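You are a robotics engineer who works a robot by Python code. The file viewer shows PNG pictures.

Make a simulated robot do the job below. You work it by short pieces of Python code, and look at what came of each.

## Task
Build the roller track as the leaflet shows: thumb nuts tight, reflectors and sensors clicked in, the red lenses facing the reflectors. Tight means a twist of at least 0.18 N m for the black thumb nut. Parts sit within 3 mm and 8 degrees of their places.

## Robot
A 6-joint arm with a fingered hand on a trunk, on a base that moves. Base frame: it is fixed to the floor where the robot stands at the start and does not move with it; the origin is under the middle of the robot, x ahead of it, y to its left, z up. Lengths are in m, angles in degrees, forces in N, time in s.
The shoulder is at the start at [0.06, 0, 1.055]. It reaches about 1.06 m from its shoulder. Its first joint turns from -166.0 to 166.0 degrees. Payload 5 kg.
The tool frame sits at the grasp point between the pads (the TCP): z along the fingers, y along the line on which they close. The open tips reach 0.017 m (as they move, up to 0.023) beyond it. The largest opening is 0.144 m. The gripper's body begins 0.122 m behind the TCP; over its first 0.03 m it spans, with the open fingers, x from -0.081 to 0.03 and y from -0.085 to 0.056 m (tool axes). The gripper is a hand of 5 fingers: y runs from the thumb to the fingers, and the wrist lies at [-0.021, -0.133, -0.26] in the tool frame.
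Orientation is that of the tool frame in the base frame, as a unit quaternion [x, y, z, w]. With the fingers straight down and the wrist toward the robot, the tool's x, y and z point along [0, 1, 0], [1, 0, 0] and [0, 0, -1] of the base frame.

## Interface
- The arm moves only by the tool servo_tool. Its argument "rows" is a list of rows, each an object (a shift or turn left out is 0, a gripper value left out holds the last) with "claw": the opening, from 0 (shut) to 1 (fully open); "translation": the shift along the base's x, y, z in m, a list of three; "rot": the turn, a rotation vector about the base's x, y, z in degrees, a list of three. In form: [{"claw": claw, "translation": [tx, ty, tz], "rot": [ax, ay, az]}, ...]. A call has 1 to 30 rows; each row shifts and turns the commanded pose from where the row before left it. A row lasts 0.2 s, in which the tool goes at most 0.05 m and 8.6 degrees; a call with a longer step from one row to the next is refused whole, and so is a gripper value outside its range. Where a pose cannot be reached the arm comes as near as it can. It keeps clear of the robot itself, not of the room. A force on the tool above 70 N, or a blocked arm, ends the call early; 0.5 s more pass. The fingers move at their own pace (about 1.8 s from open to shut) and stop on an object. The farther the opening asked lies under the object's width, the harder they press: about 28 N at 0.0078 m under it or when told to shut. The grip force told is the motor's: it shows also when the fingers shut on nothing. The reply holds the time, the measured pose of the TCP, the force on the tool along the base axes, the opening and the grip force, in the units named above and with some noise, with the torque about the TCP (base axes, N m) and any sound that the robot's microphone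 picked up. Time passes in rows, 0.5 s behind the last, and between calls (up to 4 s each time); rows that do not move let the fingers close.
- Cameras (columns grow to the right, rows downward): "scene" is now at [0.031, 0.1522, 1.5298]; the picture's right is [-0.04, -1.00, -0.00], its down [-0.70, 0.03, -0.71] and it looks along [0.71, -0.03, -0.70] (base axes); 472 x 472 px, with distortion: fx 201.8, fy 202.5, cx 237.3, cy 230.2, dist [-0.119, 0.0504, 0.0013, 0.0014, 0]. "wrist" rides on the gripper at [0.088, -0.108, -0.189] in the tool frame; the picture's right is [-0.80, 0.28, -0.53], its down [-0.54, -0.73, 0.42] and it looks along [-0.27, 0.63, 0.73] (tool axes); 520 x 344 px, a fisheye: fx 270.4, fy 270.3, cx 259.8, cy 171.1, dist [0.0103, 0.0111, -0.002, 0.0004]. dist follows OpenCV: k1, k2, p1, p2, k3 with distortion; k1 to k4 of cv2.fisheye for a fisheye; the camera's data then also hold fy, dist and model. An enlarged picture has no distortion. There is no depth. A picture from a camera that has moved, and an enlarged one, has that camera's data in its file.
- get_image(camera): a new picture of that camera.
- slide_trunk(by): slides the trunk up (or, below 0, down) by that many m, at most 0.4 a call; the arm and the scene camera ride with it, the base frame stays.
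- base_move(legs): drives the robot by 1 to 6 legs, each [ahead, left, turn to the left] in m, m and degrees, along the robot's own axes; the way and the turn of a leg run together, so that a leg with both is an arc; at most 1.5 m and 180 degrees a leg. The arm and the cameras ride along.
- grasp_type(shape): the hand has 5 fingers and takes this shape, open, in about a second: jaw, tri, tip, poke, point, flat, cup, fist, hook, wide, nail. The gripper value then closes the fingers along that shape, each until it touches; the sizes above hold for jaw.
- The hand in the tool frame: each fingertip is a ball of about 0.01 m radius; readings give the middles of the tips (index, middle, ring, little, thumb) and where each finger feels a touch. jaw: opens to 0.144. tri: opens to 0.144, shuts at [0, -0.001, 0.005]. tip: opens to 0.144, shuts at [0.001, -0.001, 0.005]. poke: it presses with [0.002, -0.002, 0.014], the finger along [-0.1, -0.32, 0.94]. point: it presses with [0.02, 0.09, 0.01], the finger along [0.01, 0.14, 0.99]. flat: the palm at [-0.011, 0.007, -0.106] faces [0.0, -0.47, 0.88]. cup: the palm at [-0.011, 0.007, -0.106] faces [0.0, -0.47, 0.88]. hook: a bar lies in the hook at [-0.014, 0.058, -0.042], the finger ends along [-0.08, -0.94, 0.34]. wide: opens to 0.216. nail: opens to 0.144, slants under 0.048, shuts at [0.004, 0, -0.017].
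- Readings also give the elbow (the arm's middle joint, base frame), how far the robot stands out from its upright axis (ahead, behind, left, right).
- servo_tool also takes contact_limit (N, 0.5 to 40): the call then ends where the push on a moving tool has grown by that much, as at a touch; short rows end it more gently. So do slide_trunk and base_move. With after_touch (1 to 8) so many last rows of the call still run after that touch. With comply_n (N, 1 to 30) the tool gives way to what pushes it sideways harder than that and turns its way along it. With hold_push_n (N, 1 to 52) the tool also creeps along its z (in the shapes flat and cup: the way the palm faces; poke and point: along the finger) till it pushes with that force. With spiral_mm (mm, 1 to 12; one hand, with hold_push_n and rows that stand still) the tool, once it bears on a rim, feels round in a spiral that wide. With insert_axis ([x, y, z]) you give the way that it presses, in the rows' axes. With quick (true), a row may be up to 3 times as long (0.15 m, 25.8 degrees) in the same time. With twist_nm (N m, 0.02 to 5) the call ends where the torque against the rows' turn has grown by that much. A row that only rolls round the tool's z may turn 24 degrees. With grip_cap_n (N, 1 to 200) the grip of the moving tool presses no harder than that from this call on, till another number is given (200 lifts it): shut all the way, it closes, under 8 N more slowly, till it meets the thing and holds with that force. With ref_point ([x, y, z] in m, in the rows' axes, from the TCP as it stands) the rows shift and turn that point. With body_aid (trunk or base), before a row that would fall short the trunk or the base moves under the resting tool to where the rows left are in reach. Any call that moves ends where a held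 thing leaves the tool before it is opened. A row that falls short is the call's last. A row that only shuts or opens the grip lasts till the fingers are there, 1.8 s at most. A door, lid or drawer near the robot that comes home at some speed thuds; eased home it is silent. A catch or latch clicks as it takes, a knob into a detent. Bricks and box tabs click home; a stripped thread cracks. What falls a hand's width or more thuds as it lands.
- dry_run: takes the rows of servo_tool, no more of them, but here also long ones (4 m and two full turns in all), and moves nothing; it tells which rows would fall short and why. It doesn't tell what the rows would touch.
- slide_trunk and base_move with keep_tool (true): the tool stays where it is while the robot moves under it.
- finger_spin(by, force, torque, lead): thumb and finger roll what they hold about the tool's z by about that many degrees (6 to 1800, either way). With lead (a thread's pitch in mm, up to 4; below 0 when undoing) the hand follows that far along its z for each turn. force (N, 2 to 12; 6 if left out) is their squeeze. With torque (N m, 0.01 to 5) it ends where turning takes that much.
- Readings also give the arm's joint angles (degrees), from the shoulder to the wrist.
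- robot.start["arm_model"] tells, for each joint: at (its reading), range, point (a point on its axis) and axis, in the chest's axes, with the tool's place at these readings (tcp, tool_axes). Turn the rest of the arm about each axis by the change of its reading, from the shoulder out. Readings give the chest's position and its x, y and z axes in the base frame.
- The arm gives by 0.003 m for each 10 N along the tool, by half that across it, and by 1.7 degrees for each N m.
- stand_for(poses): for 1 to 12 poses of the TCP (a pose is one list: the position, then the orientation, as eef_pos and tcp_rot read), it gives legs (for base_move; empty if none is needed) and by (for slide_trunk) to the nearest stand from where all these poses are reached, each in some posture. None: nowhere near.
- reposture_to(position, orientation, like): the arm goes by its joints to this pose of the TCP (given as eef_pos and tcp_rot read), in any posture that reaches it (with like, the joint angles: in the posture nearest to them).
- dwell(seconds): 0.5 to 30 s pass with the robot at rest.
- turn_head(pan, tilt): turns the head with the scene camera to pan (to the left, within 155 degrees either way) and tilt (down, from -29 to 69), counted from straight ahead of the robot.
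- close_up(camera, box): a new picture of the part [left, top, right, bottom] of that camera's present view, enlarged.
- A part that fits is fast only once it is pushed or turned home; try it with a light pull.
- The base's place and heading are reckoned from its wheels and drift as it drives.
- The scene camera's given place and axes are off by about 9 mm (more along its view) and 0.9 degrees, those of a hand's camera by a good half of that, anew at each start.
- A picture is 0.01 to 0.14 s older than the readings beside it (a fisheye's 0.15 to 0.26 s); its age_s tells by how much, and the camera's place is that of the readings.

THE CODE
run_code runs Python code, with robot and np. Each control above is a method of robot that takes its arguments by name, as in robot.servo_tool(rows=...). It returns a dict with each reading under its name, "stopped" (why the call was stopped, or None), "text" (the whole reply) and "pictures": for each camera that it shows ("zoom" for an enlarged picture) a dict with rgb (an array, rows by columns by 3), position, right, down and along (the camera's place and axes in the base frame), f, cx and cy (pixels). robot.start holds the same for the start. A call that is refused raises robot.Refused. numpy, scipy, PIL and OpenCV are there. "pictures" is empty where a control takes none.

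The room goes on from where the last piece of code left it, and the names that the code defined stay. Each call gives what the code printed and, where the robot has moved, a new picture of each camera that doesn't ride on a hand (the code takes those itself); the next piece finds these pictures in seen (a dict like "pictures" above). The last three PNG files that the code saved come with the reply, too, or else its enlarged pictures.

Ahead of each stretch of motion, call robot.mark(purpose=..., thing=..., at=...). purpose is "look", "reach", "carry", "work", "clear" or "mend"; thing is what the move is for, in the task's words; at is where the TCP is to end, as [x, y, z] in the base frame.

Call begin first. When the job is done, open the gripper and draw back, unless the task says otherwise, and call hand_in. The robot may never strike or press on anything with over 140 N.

Request:
begin()

```text
The code runs in /workdir/runs/start0.
t: 0.0
eef_pos: [0.4483, -0.2575, 1.088]
tcp_rot: [0.707, 0.707, 0.0, 0.0]
contact_force: [-0.3, -0.6, 0.5]
torque: [-0.01, 0.0, 0.0]
grip_width: 0.1437
grasp_force: 0.1
shape: jaw
fingertips: [[0.0093, 0.0816, 0.0055], [-0.016, 0.0821, 0.006], [-0.039, 0.0831, 0.0004], [-0.0611, 0.0798, -0.0261], [-0.0004, -0.0837, 0.0033]]
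joint angles: [47.6, -11.2, 0.0, 115.3, 16.2, 63.1, -79.3]
elbow: [0.0388, 0.0213, 1.4092]
trunk travel left (down, up): [-0.464, 0.126]
robot x, y, heading: [-0.0011, 0.0022, -0.1]
stands out: [0.556, 0.319, 0.319, 0.346]
chest position: [0.0002, 0.0001, 1.0549]
chest axes: [[1.0, 0.0, -0.0003], [0.0, 1.0, 0.0002], [0.0003, -0.0002, 1.0]]
head pan, tilt: [-2.1, 44.7]
at 0 s; pictures: scene
```

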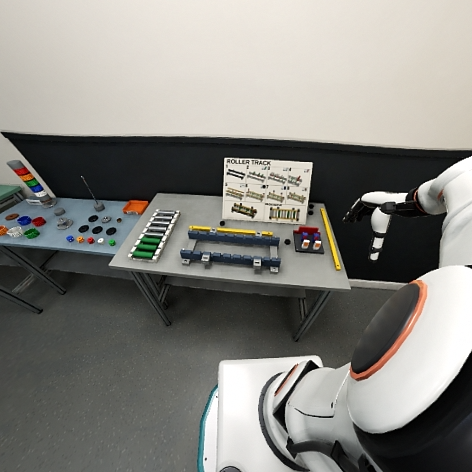

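```python
from PIL import Image
import json
print(robot.start.keys())
print(robot.start['arm_model'])
def save(p,name,scale=1):
    im=Image.fromarray(np.asarray(p['rgb']).astype('uint8'))
    if scale!=1: im=im.resize((int(im.width*scale),int(im.height*scale)),Image.LANCZOS)
    im.save(name)
r=robot.close_up(camera='scene',box=[215,145,320,235]); print(r['text']); z=r['pictures']['zoom']; print(z.keys(), z['rgb'].shape); save(z,'a.png')
r=robot.close_up(camera='scene',box=[170,190,350,300]); save(r['pictures']['zoom'],'b.png')
r=robot.close_up(camera='scene',box=[105,190,205,280]); save(r['pictures']['zoom'],'c.png')
```

```text
dict_keys(['stopped', 'text', 't', 'eef_pos', 'tcp_rot', 'contact_force', 'torque', 'grip_width', 'grasp_force', 'shape', 'fingertips', 'joint angles', 'elbow', 'trunk travel left (down, up)', 'robot x, y, heading', 'stands out', 'chest position', 'chest axes', 'head pan, tilt', 'pictures', 'arm_model'])
{'at': [47.55, -11.19, 0.0, 115.29, 16.17, 63.15, -79.31], 'range': [[-164.0, 164.0], [-84.0, 118.0], [0.0, 0.0], [2.0, 147.0], [-164.0, 164.0], [-164.0, 164.0], [-172.0, 172.0]], 'point': [[0.0598, 0.0001, -0.1714], [0.0597, 0.0002, 0.0003], [0.0458, 0.0154, 0.1044], [0.0392, 0.0225, 0.3549], [0.1316, -0.0785, 0.3609], [0.3142, -0.2781, 0.2929], [0.3563, -0.2782, 0.237]], 'axis': [[0.0003, -0.0002, -1.0], [0.7379, 0.6749, 0.0001], [0.0, 0.0, 0.0], [0.7379, 0.6749, 0.0001], [0.6546, -0.7157, -0.2434], [0.9807, 0.16, 0.1123], [0.6016, -0.0008, -0.7988]], 'slides': [False, False, False, False, False, False, False], 'tcp': [0.4475, -0.257, 0.0327], 'tool_axes': [[0.0008, 1.0, -0.0004], [1.0, -0.0008, -0.0003], [-0.0003, -0.0004, -1.0]]}
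4.34 times; it has an f, cx and cy of its own
dict_keys(['position', 'right', 'down', 'along', 'f', 'cx', 'cy', 'age_s', 'rgb']) (472, 472, 3)
at 0 s; pictures: a.png, b.png, c.png
```

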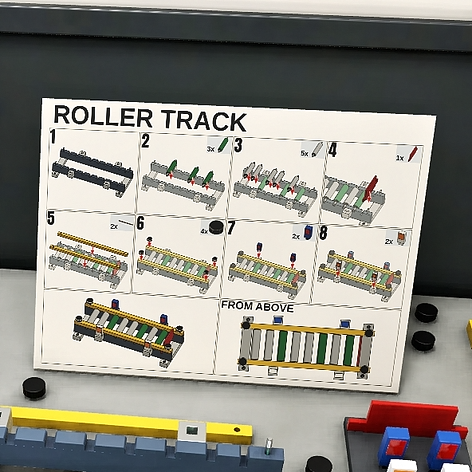

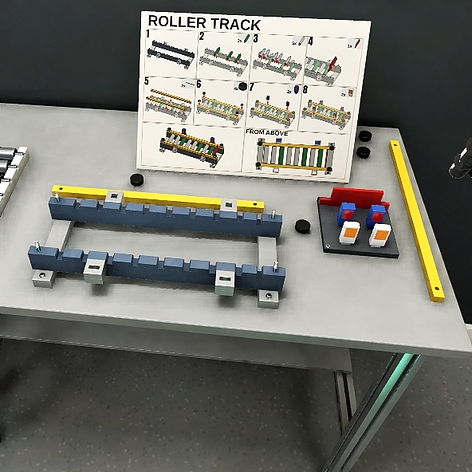

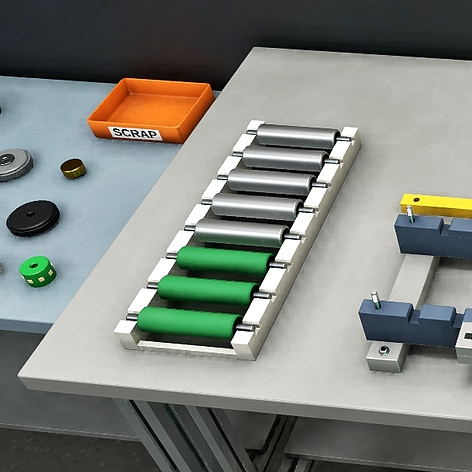

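```python
def cu(box,name,cam='scene',scale=2):
    r=robot.close_up(camera=cam,box=box); z=r['pictures']['zoom']; save(z,name,scale); return z
cu([222,160,270,208],'a.png'); cu([265,160,313,208],'b.png'); cu([262,190,306,234],'c.png')
```

```text
at 0 s; pictures: a.png, b.png, c.png
```

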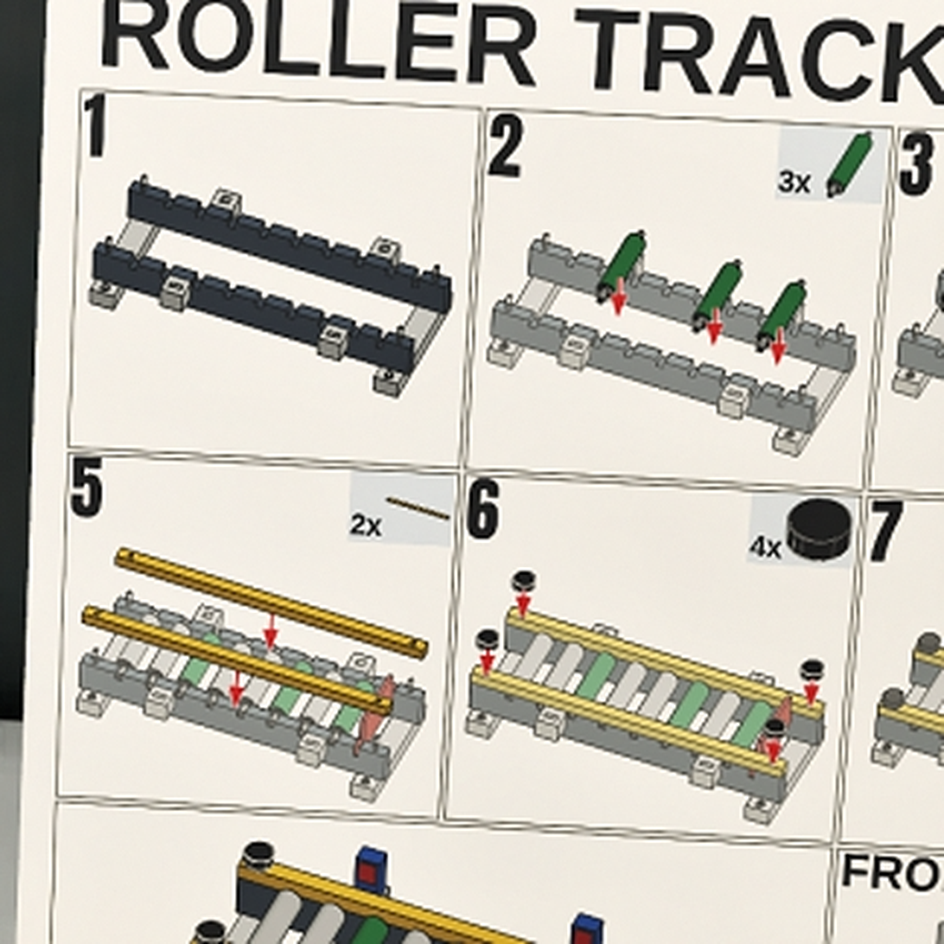

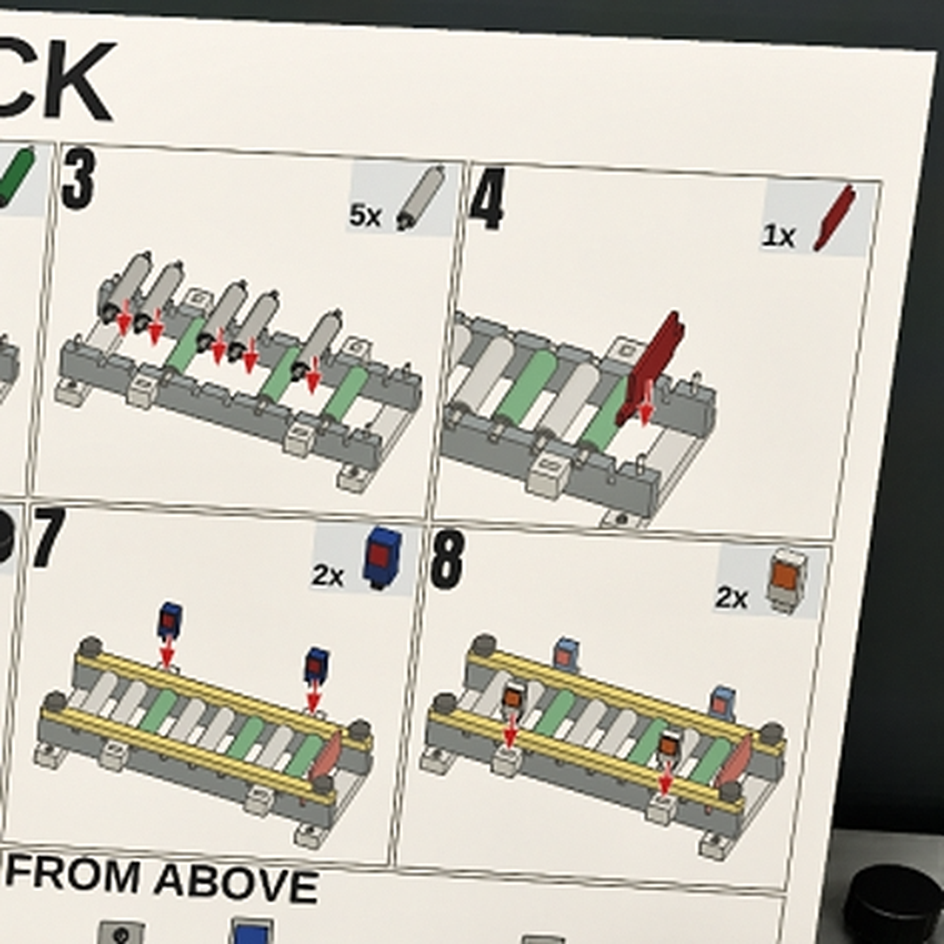

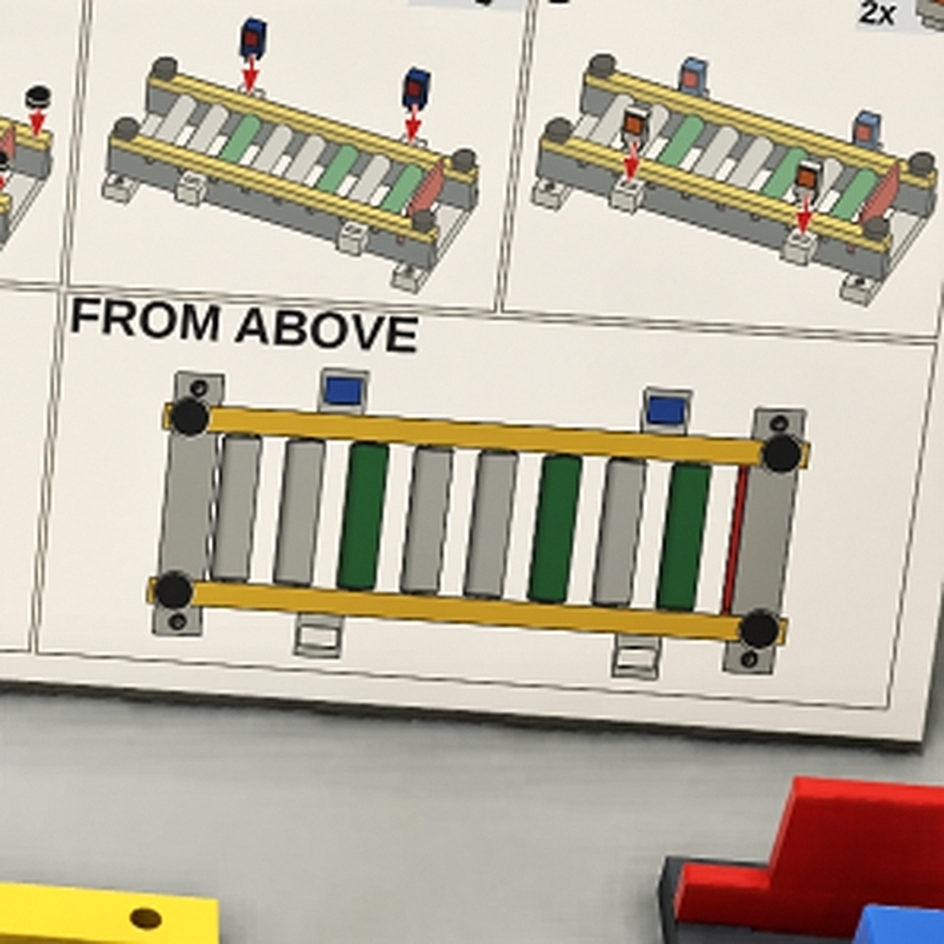

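```python
cu([220,192,264,232],'a.png'); cu([280,205,340,265],'b.png'); cu([232,220,292,280],'c.png')
```

```text
at 0 s; pictures: a.png, b.png, c.png
```

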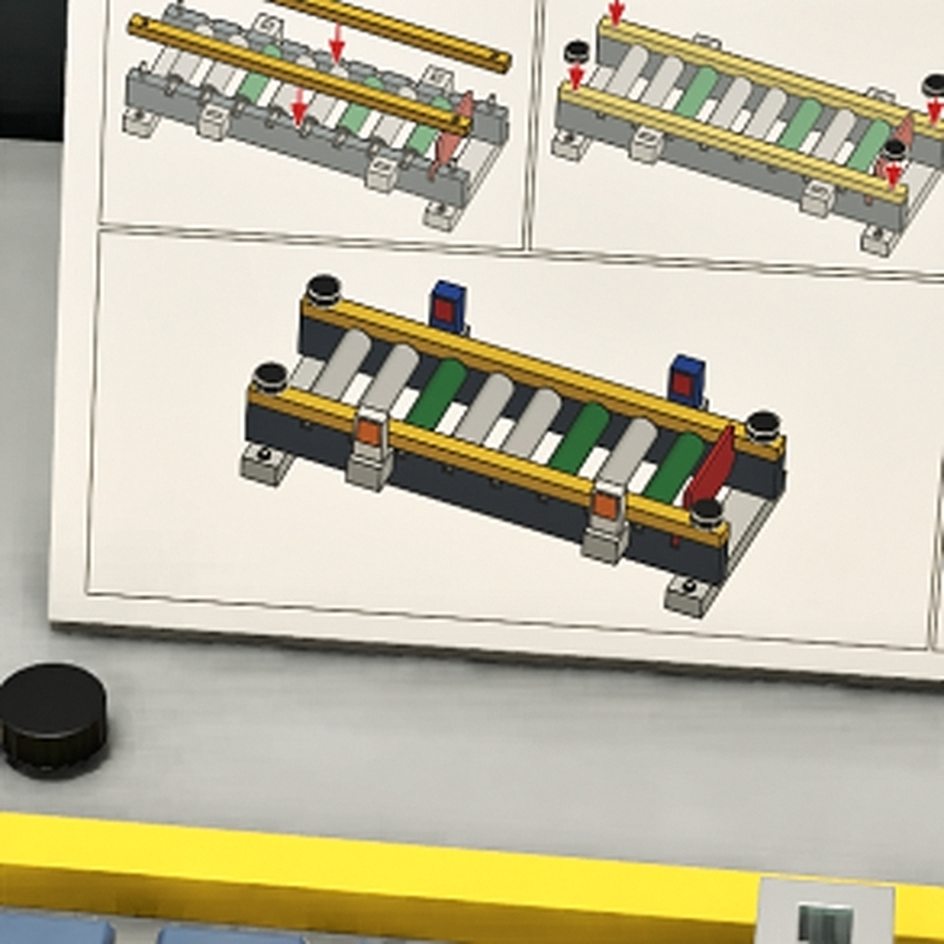

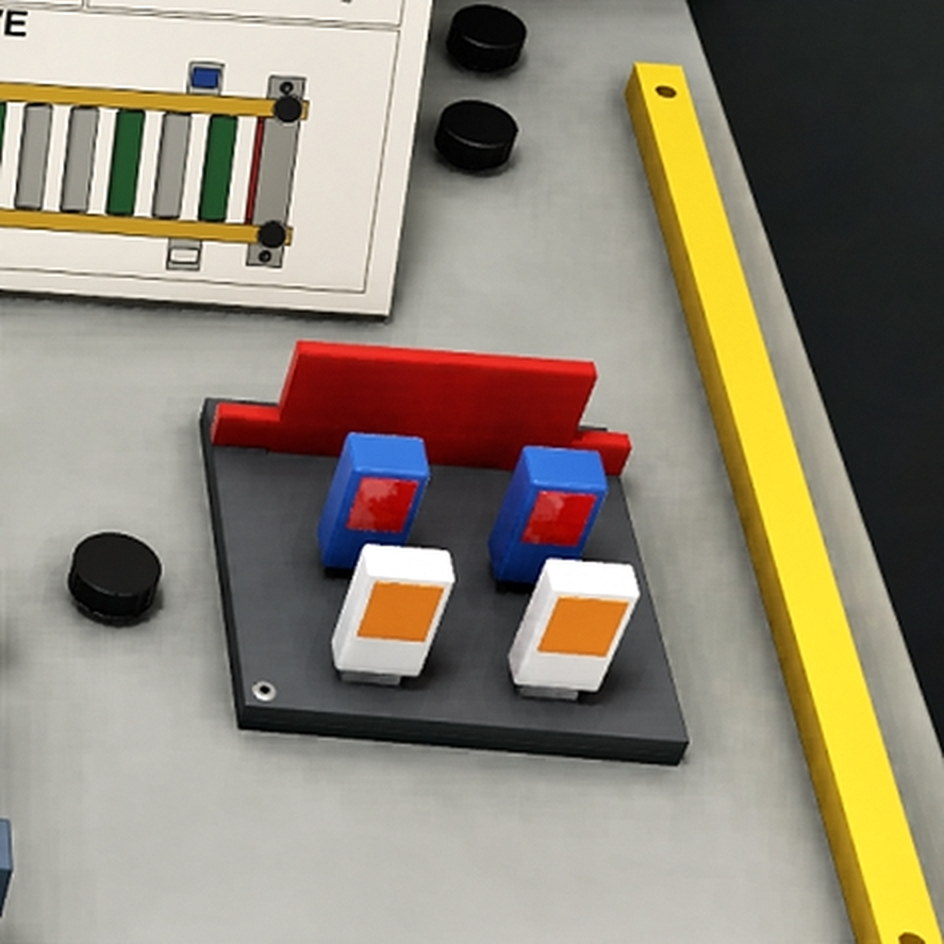

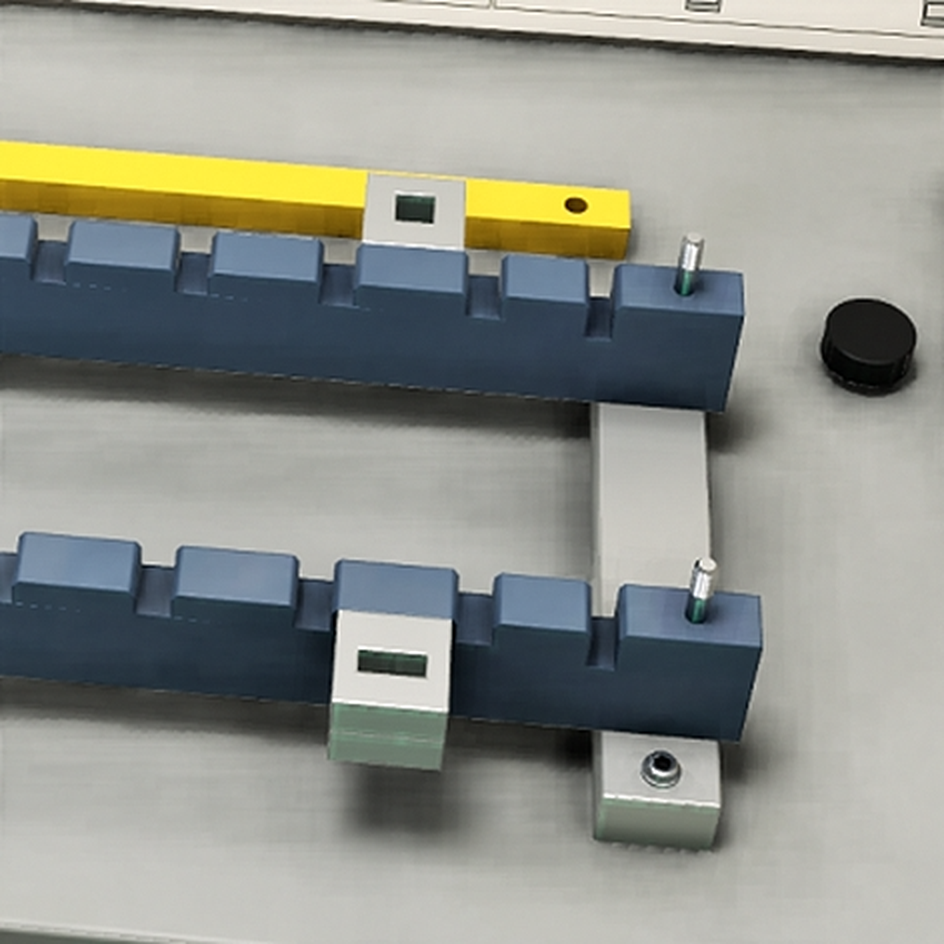

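```python
cu([175,215,235,275],'a.png'); cu([292,222,328,258],'b.png'); cu([300,195,360,285],'c.png')
p=robot.start['pictures']['scene']; print({k:v for k,v in p.items() if k!='rgb'})
```

```text
{'position': array([0.031 , 0.1522, 1.5298]), 'right': array([-3.710e-02, -9.993e-01, -2.000e-04]), 'down': array([-0.7031,  0.0262, -0.7106]), 'along': array([ 0.7101, -0.0262, -0.7036]), 'f': 201.8, 'cx': 237.3, 'cy': 230.2, 'fy': 202.5, 'dist': array([-0.119 ,  0.0504,  0.0013,  0.0014,  0.    ]), 'model': 'radial', 'age_s': 0.026}
at 0 s; pictures: a.png, b.png, c.png
```

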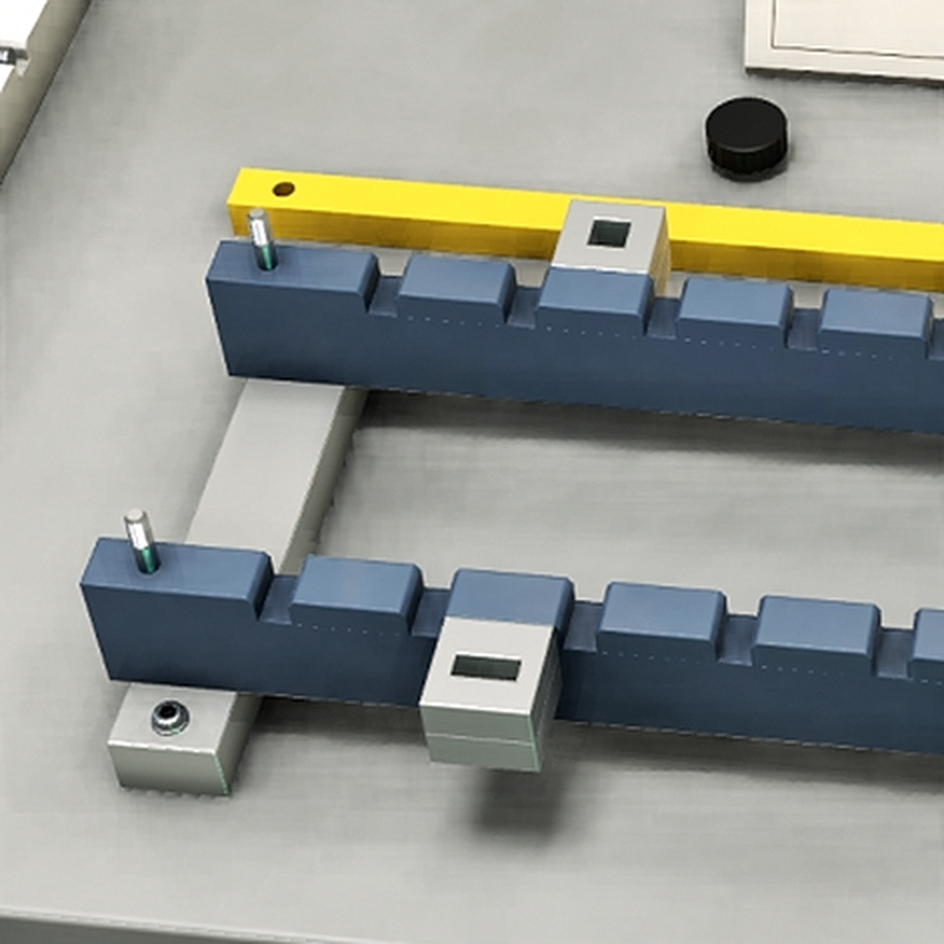

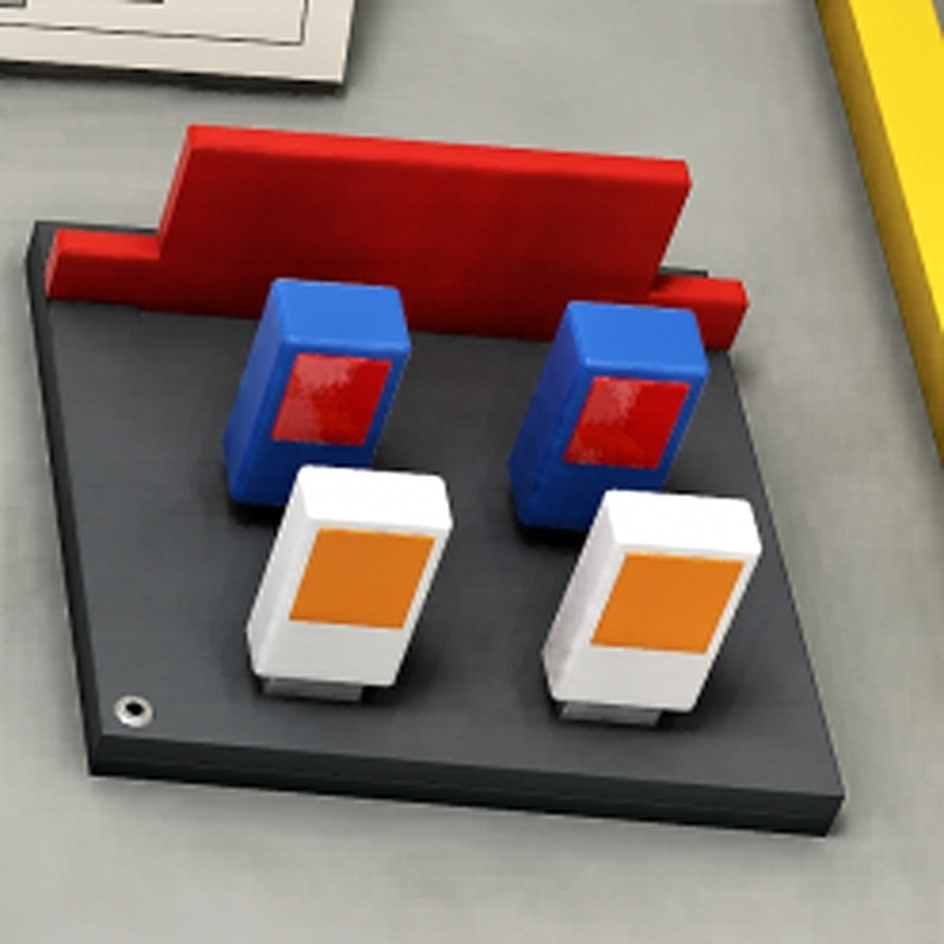

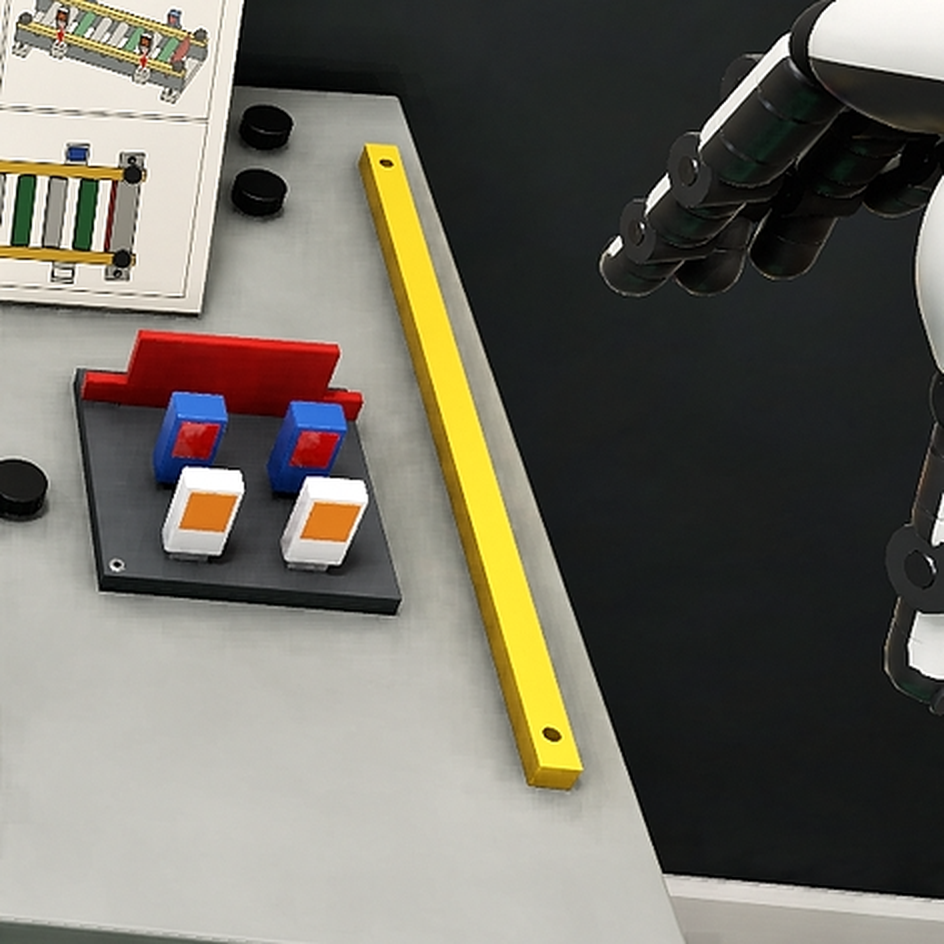

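```python
r=robot.get_image(camera='wrist'); w0=r['pictures']['wrist']; print({k:v for k,v in w0.items() if k!='rgb'}); save(w0,'a.png',2)
s0=robot.get_image(camera='scene')['pictures']['scene']; save(s0,'b.png',2)
```

```text
{'position': array([ 0.3401, -0.1708,  1.2772]), 'right': array([ 0.2853, -0.7958,  0.5341]), 'down': array([-0.7261, -0.5433, -0.4215]), 'along': array([ 0.6257, -0.2675, -0.7328]), 'f': 270.4, 'cx': 259.8, 'cy': 171.1, 'fy': 270.3, 'dist': array([ 0.0103,  0.0111, -0.002 ,  0.0004]), 'model': 'fisheye', 'age_s': 0.202}
at 0 s; pictures: a.png, b.png
```

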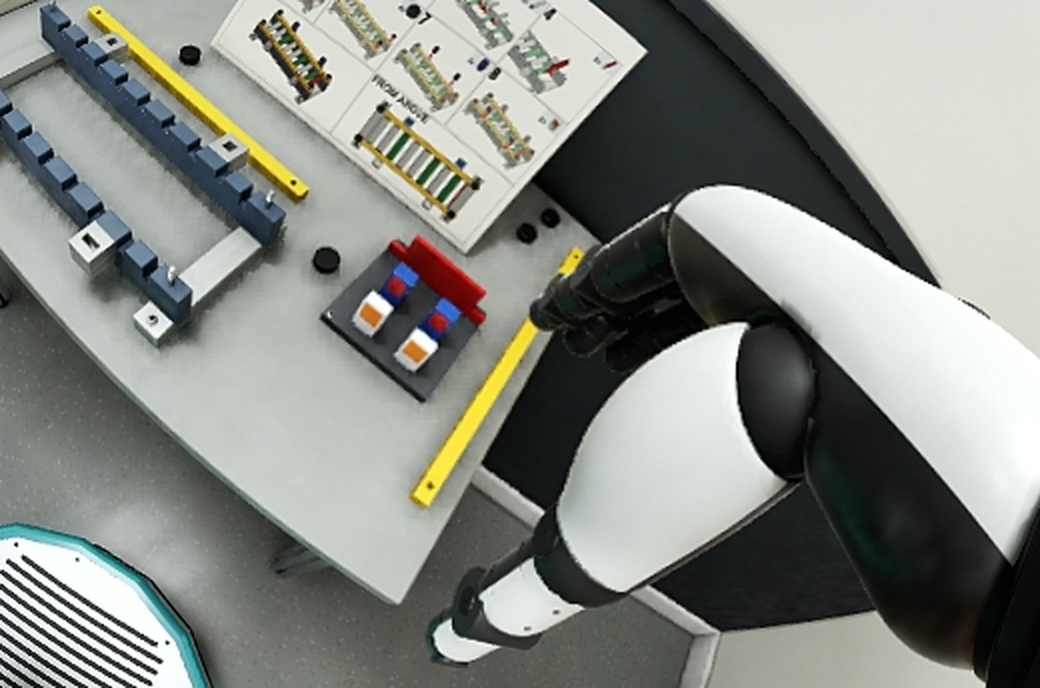

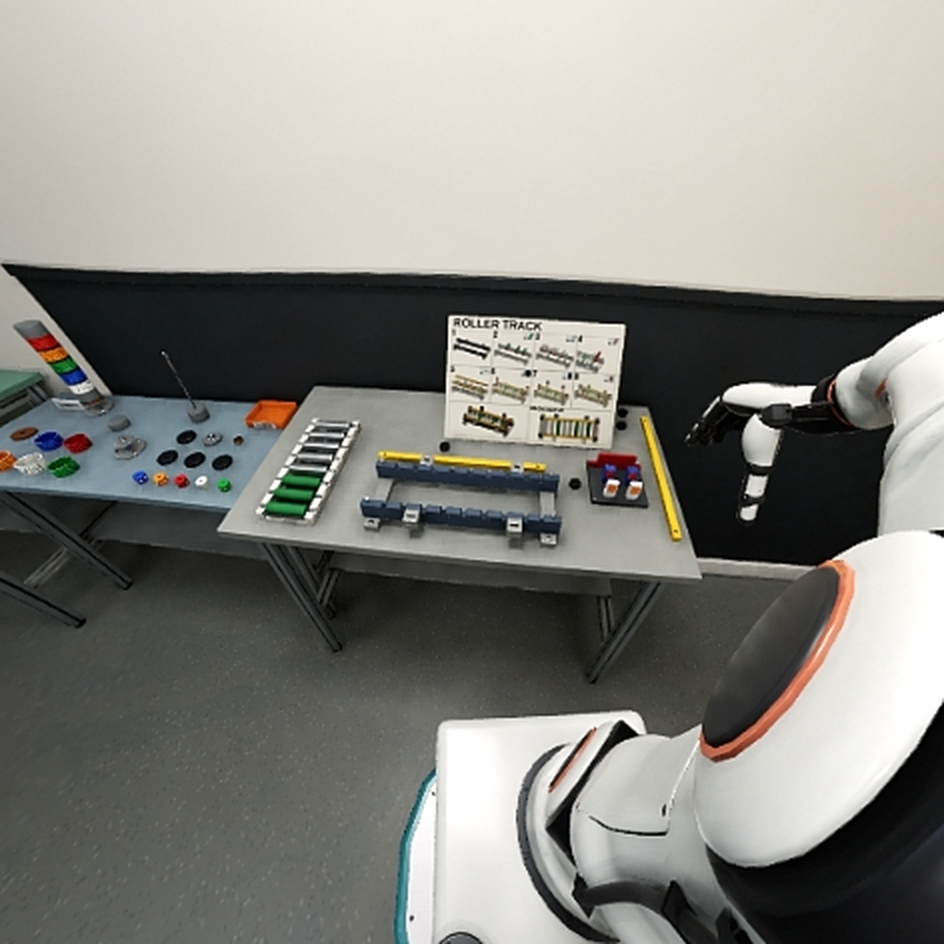

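```python
import cv2
from scipy.spatial.transform import Rotation as Rot
np.set_printoptions(precision=4,suppress=True,linewidth=160)
def meta(p): return {k:v for k,v in p.items() if k!='rgb'}
def camray(p,u,v):
    m=p.get('model')
    K=np.array([[p['f'],0,p['cx']],[0,p.get('fy',p['f']),p['cy']],[0,0,1.]])
    pt=np.array([[[u,v]]],float)
    if m=='fisheye': xy=cv2.fisheye.undistortPoints(pt,K,np.array(p['dist'],float))[0,0]
    elif m=='radial': xy=cv2.undistortPointsIter(pt,K,np.array(p['dist'],float),None,None,(3,100,1e-10))[0,0]
    else: xy=np.array([(u-p['cx'])/p['f'],(v-p['cy'])/p.get('fy',p['f'])])
    return np.array([xy[0],xy[1],1.])
def Rc(p): 
    M=np.array([p['right'],p['down'],p['along']],float).T
    U,S,Vt=np.linalg.svd(M); return U@Vt
def ray(p,u,v,s=1):
    u=(u+0.5)/s-0.5; v=(v+0.5)/s-0.5
    d=Rc(p)@camray(p,u,v); return np.array(p['position'],float),d/np.linalg.norm(d)
def onz(p,u,v,z,s=1):
    o,d=ray(p,u,v,s); return o+d*(z-o[2])/d[2]
def tri(rays):
    A=np.zeros((3,3));b=np.zeros(3)
    for o,d in rays:
        M=np.eye(3)-np.outer(d,d);A+=M;b+=M@o
    X=np.linalg.solve(A,b)
    return X,[np.linalg.norm(np.cross(X-o,d)) for o,d in rays]
Z={}
Z['w0a']=cu([50,80,170,180],'a.png','wrist'); print(meta(Z['w0a']))
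Z['w0b']=cu([150,90,300,260],'b.png','wrist')
Z['w0c']=cu([0,0,130,100],'c.png','wrist')
```

```text
{'position': array([ 0.3401, -0.1708,  1.2772]), 'right': array([ 0.2853, -0.7958,  0.5341]), 'down': array([-0.7261, -0.5433, -0.4215]), 'along': array([ 0.6257, -0.2675, -0.7328]), 'f': 775.7, 'cx': 787.0, 'cy': 414.7, 'age_s': 0.202}
at 0 s; pictures: a.png, b.png, c.png
```

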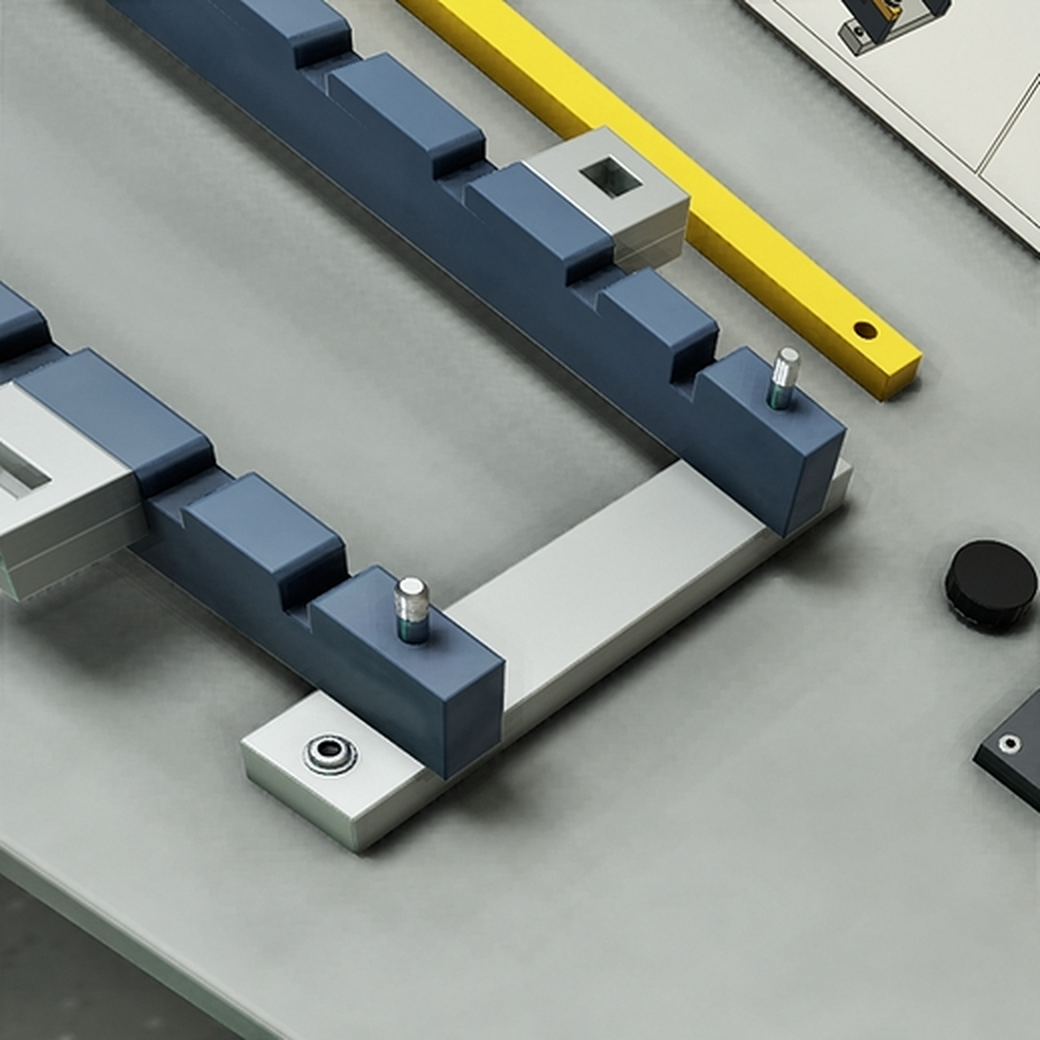

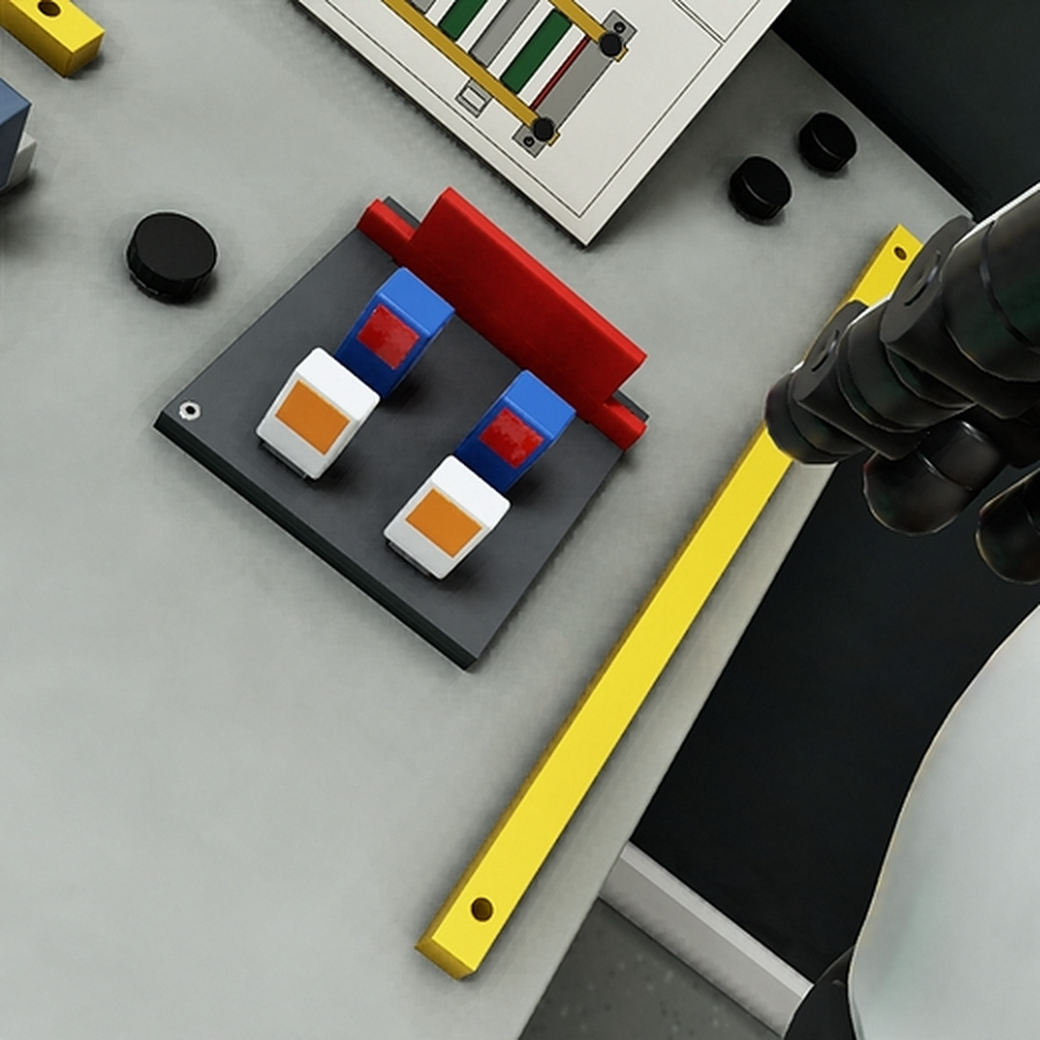

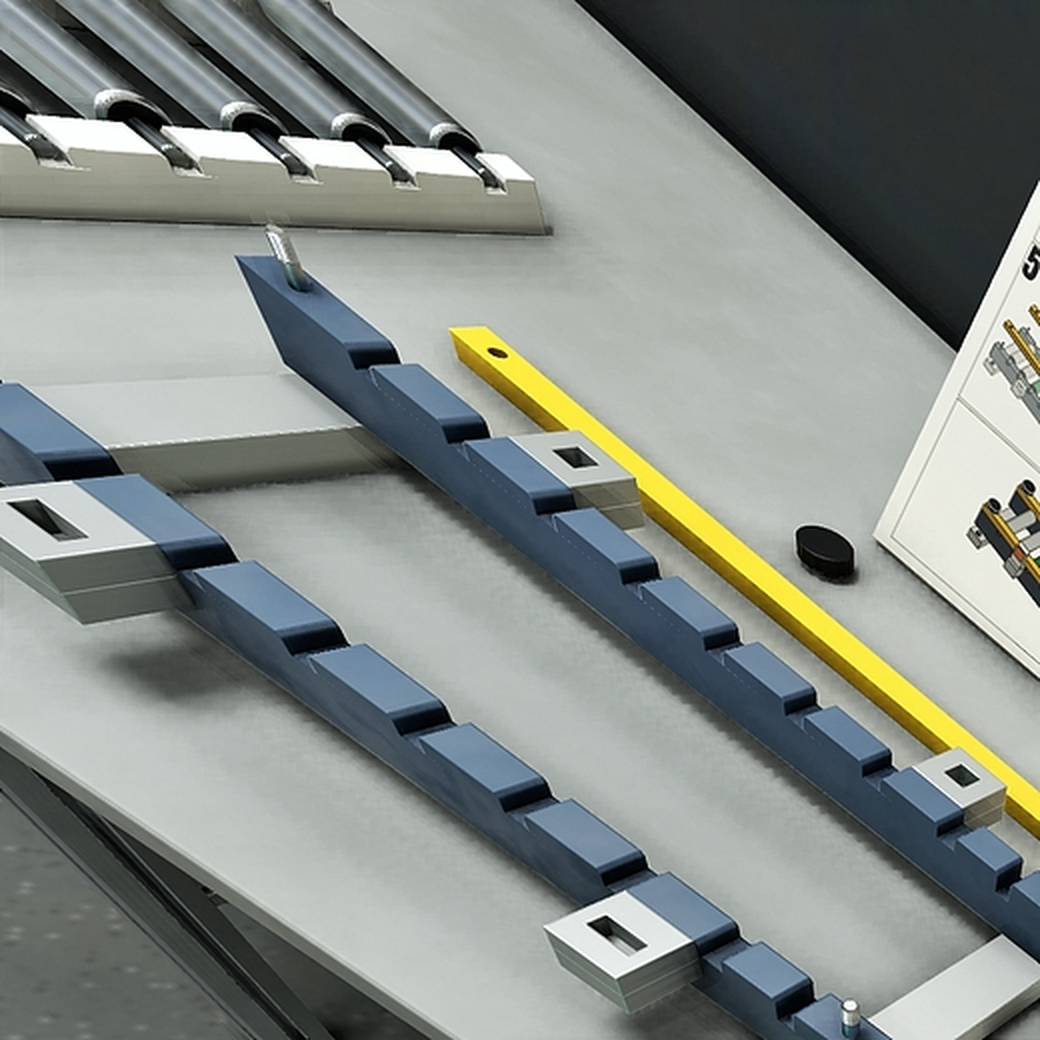

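```python
def cuq(box,cam='scene'): return robot.close_up(camera=cam,box=box)['pictures']['zoom']
Z['s0R']=cuq([232,220,292,280]); Z['s0L']=cuq([175,215,235,275]); Z['s0T']=cuq([280,205,340,265]); Z['s0T2']=cuq([300,195,360,285]); Z['s0T3']=cuq([292,222,328,258])
OBS=[] # name, picture key, u, v (2x pictures)
def ob(k,**kw):
    for n,(u,v) in kw.items(): OBS.append((n,k,u,v))
ob('s0R',studBR=(694,238),studFR=(706,565),screwFR=(661,763),r1holeR=(576,205),sockBR=(415,208),sockFR=(392,662),nutA=(869,330),cFRo=(762,646),cFRi=(762,596),cBRo=(743,272),cBRi=(744,315),footR=(715,849))
ob('s0L',studBL=(257,213),studFL=(135,515),screwFL=(170,711),r1holeL=(283,189),sockBL=(609,233),sockFL=(486,667),nutB=(747,124),cBLi=(206,279),cBLo=(219,241))
ob('s0T',trayscrew=(264,690),r2holeF=(666,92),nutA=(115,564),nutC=(477,126),nutD=(487,28),trayFR=(688,741),trayFL=(238,707),redTL=(298,341),redTR=(594,363))
ob('s0T2',r2holeN=(552,735),r2holeF=(386,162))
ob('w0a',studBR=(790,355),studFR=(412,586),screwFR=(330,748),r1holeR=(866,330),sockBR=(611,177),nutA=(992,577),cFRo=(445,699),cFRi=(504,660),cBRo=(846,428),cBRi=(807,456),footR=(358,853),trayscrew=(1009,743))
ob('w0b',trayscrew=(190,410),r2holeF=(900,253),r2holeN=(482,909),nutA=(174,247),nutC=(764,183),nutD=(831,136),trayFR=(477,657),trayFL=(160,411),redTL=(450,187),redTR=(647,356))
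ob('w0c',studBL=(272,229),r1holeL=(497,353),sockBL=(575,457),sockFL=(47,520),sockFR=(617,935),sockBR=(962,775),nutB=(826,545),cBLi=(235,256),studFR=(850,1006))
names=[]
for o in OBS:
    if o[0] not in names: names.append(o[0])
for n in names:
    rs=[ray(Z[k],u,v,2) for (m,k,u,v) in OBS if m==n]
    if len(set(k[0] for (m,k,u,v) in OBS if m==n))>1:
        X,e=tri(rs); print(n,X,np.round(np.array(e)*1000,1))
```

```text
studBR [ 0.6404 -0.0415  0.8962] [5.1 5.1]
studFR [ 0.5259 -0.0236  0.8947] [5.  2.7 2.4]
screwFR [ 0.5062 -0.017   0.8331] [3.6 3.6]
r1holeR [ 0.7223 -0.028   0.8277] [5.8 5.8]
sockBR [0.6746 0.0323 0.8786] [6.7 3.3 3.4]
sockFR [0.5105 0.0566 0.8754] [3.2 3.2]
nutA [ 0.6686 -0.1096  0.8235] [5.  5.2 4.8 5.5]
cFRo [ 0.5147 -0.0396  0.8726] [3.9 3.9]
cFRi [ 0.5303 -0.0424  0.8736] [4.1 4.1]
cBRo [ 0.6458 -0.0593  0.8757] [5.1 5.1]
cBRi [ 0.631  -0.057   0.8738] [5.2 5.2]
footR [ 0.4943 -0.0323  0.8098] [3.8 3.8]
studBL [0.6889 0.338  0.9015] [3.2 3.2]
r1holeL [0.7734 0.3517 0.8318] [3.9 3.9]
sockBL [0.7003 0.2386 0.8796] [4. 4.]
sockFL [0.5382 0.2633 0.8786] [2.6 2.6]
nutB [0.8009 0.2015 0.8313] [4.8 4.8]
cBLi [0.6843 0.356  0.8798] [3.3 3.3]
trayscrew [ 0.6224 -0.1452  0.8176] [6.8 3.4 3.5]
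r2holeF [ 0.8808 -0.3576  0.8368] [ 6.1  5.3 11.3]
nutC [ 0.8715 -0.2861  0.833 ] [7.9 7.9]
nutD [ 0.9195 -0.3034  0.8404] [8.3 8.3]
trayFR [ 0.6053 -0.2746  0.8046] [5. 5.]
trayFL [ 0.6179 -0.1381  0.8121] [4.8 4.8]
redTL [ 0.7258 -0.1739  0.8659] [6.5 6.5]
redTR [ 0.7169 -0.2675  0.8616] [6.8 6.8]
r2holeN [ 0.5292 -0.3151  0.8008] [3.1 3.1]
at 0 s; pictures: 021_zoom.png, 022_zoom.png, 023_zoom.png
```

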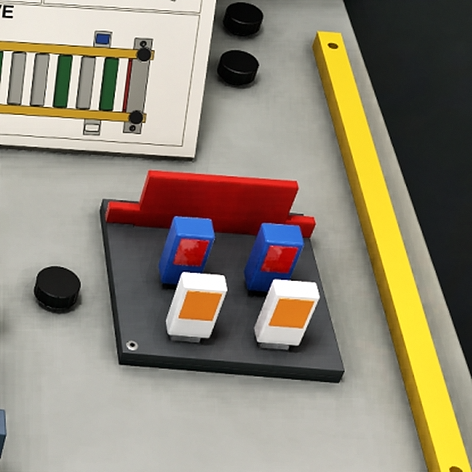

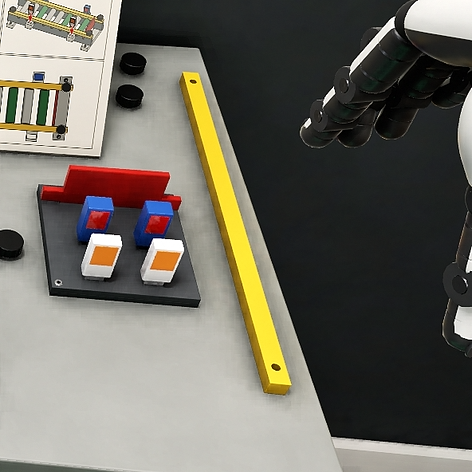

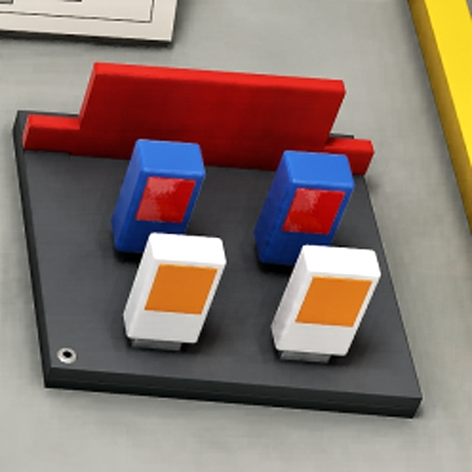

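```python
for i in range(6):
    r=robot.get_image(camera='wrist'); 
    print(r.keys() if i==0 else '', r.get('t'), r.get('eef_pos'), r.get('tcp_rot'), r['pictures']['wrist']['position'], r['pictures']['wrist']['along'])
print(r['text'])
Z['s0K']=cu([120,200,190,270],'a.png'); Z['s0K1']=cu([122,230,166,270],'b.png');Z['s0K2']=cu([140,203,184,243],'c.png')
```

```text
dict_keys(['stopped', 'text', 'taken', 'pictures']) None None None [ 0.3401 -0.1708  1.2772] [ 0.6257 -0.2675 -0.7328]
 None None None [ 0.3401 -0.1708  1.2772] [ 0.6257 -0.2675 -0.7328]
 None None None [ 0.3401 -0.1708  1.2772] [ 0.6257 -0.2675 -0.7328]
 None None None [ 0.3401 -0.1708  1.2772] [ 0.6257 -0.2675 -0.7328]
 None None None [ 0.3401 -0.1708  1.2772] [ 0.6257 -0.2675 -0.7328]
 None None None [ 0.3401 -0.1708  1.2772] [ 0.6257 -0.2675 -0.7328]
taken
at 0 s; pictures: a.png, b.png, c.png
```

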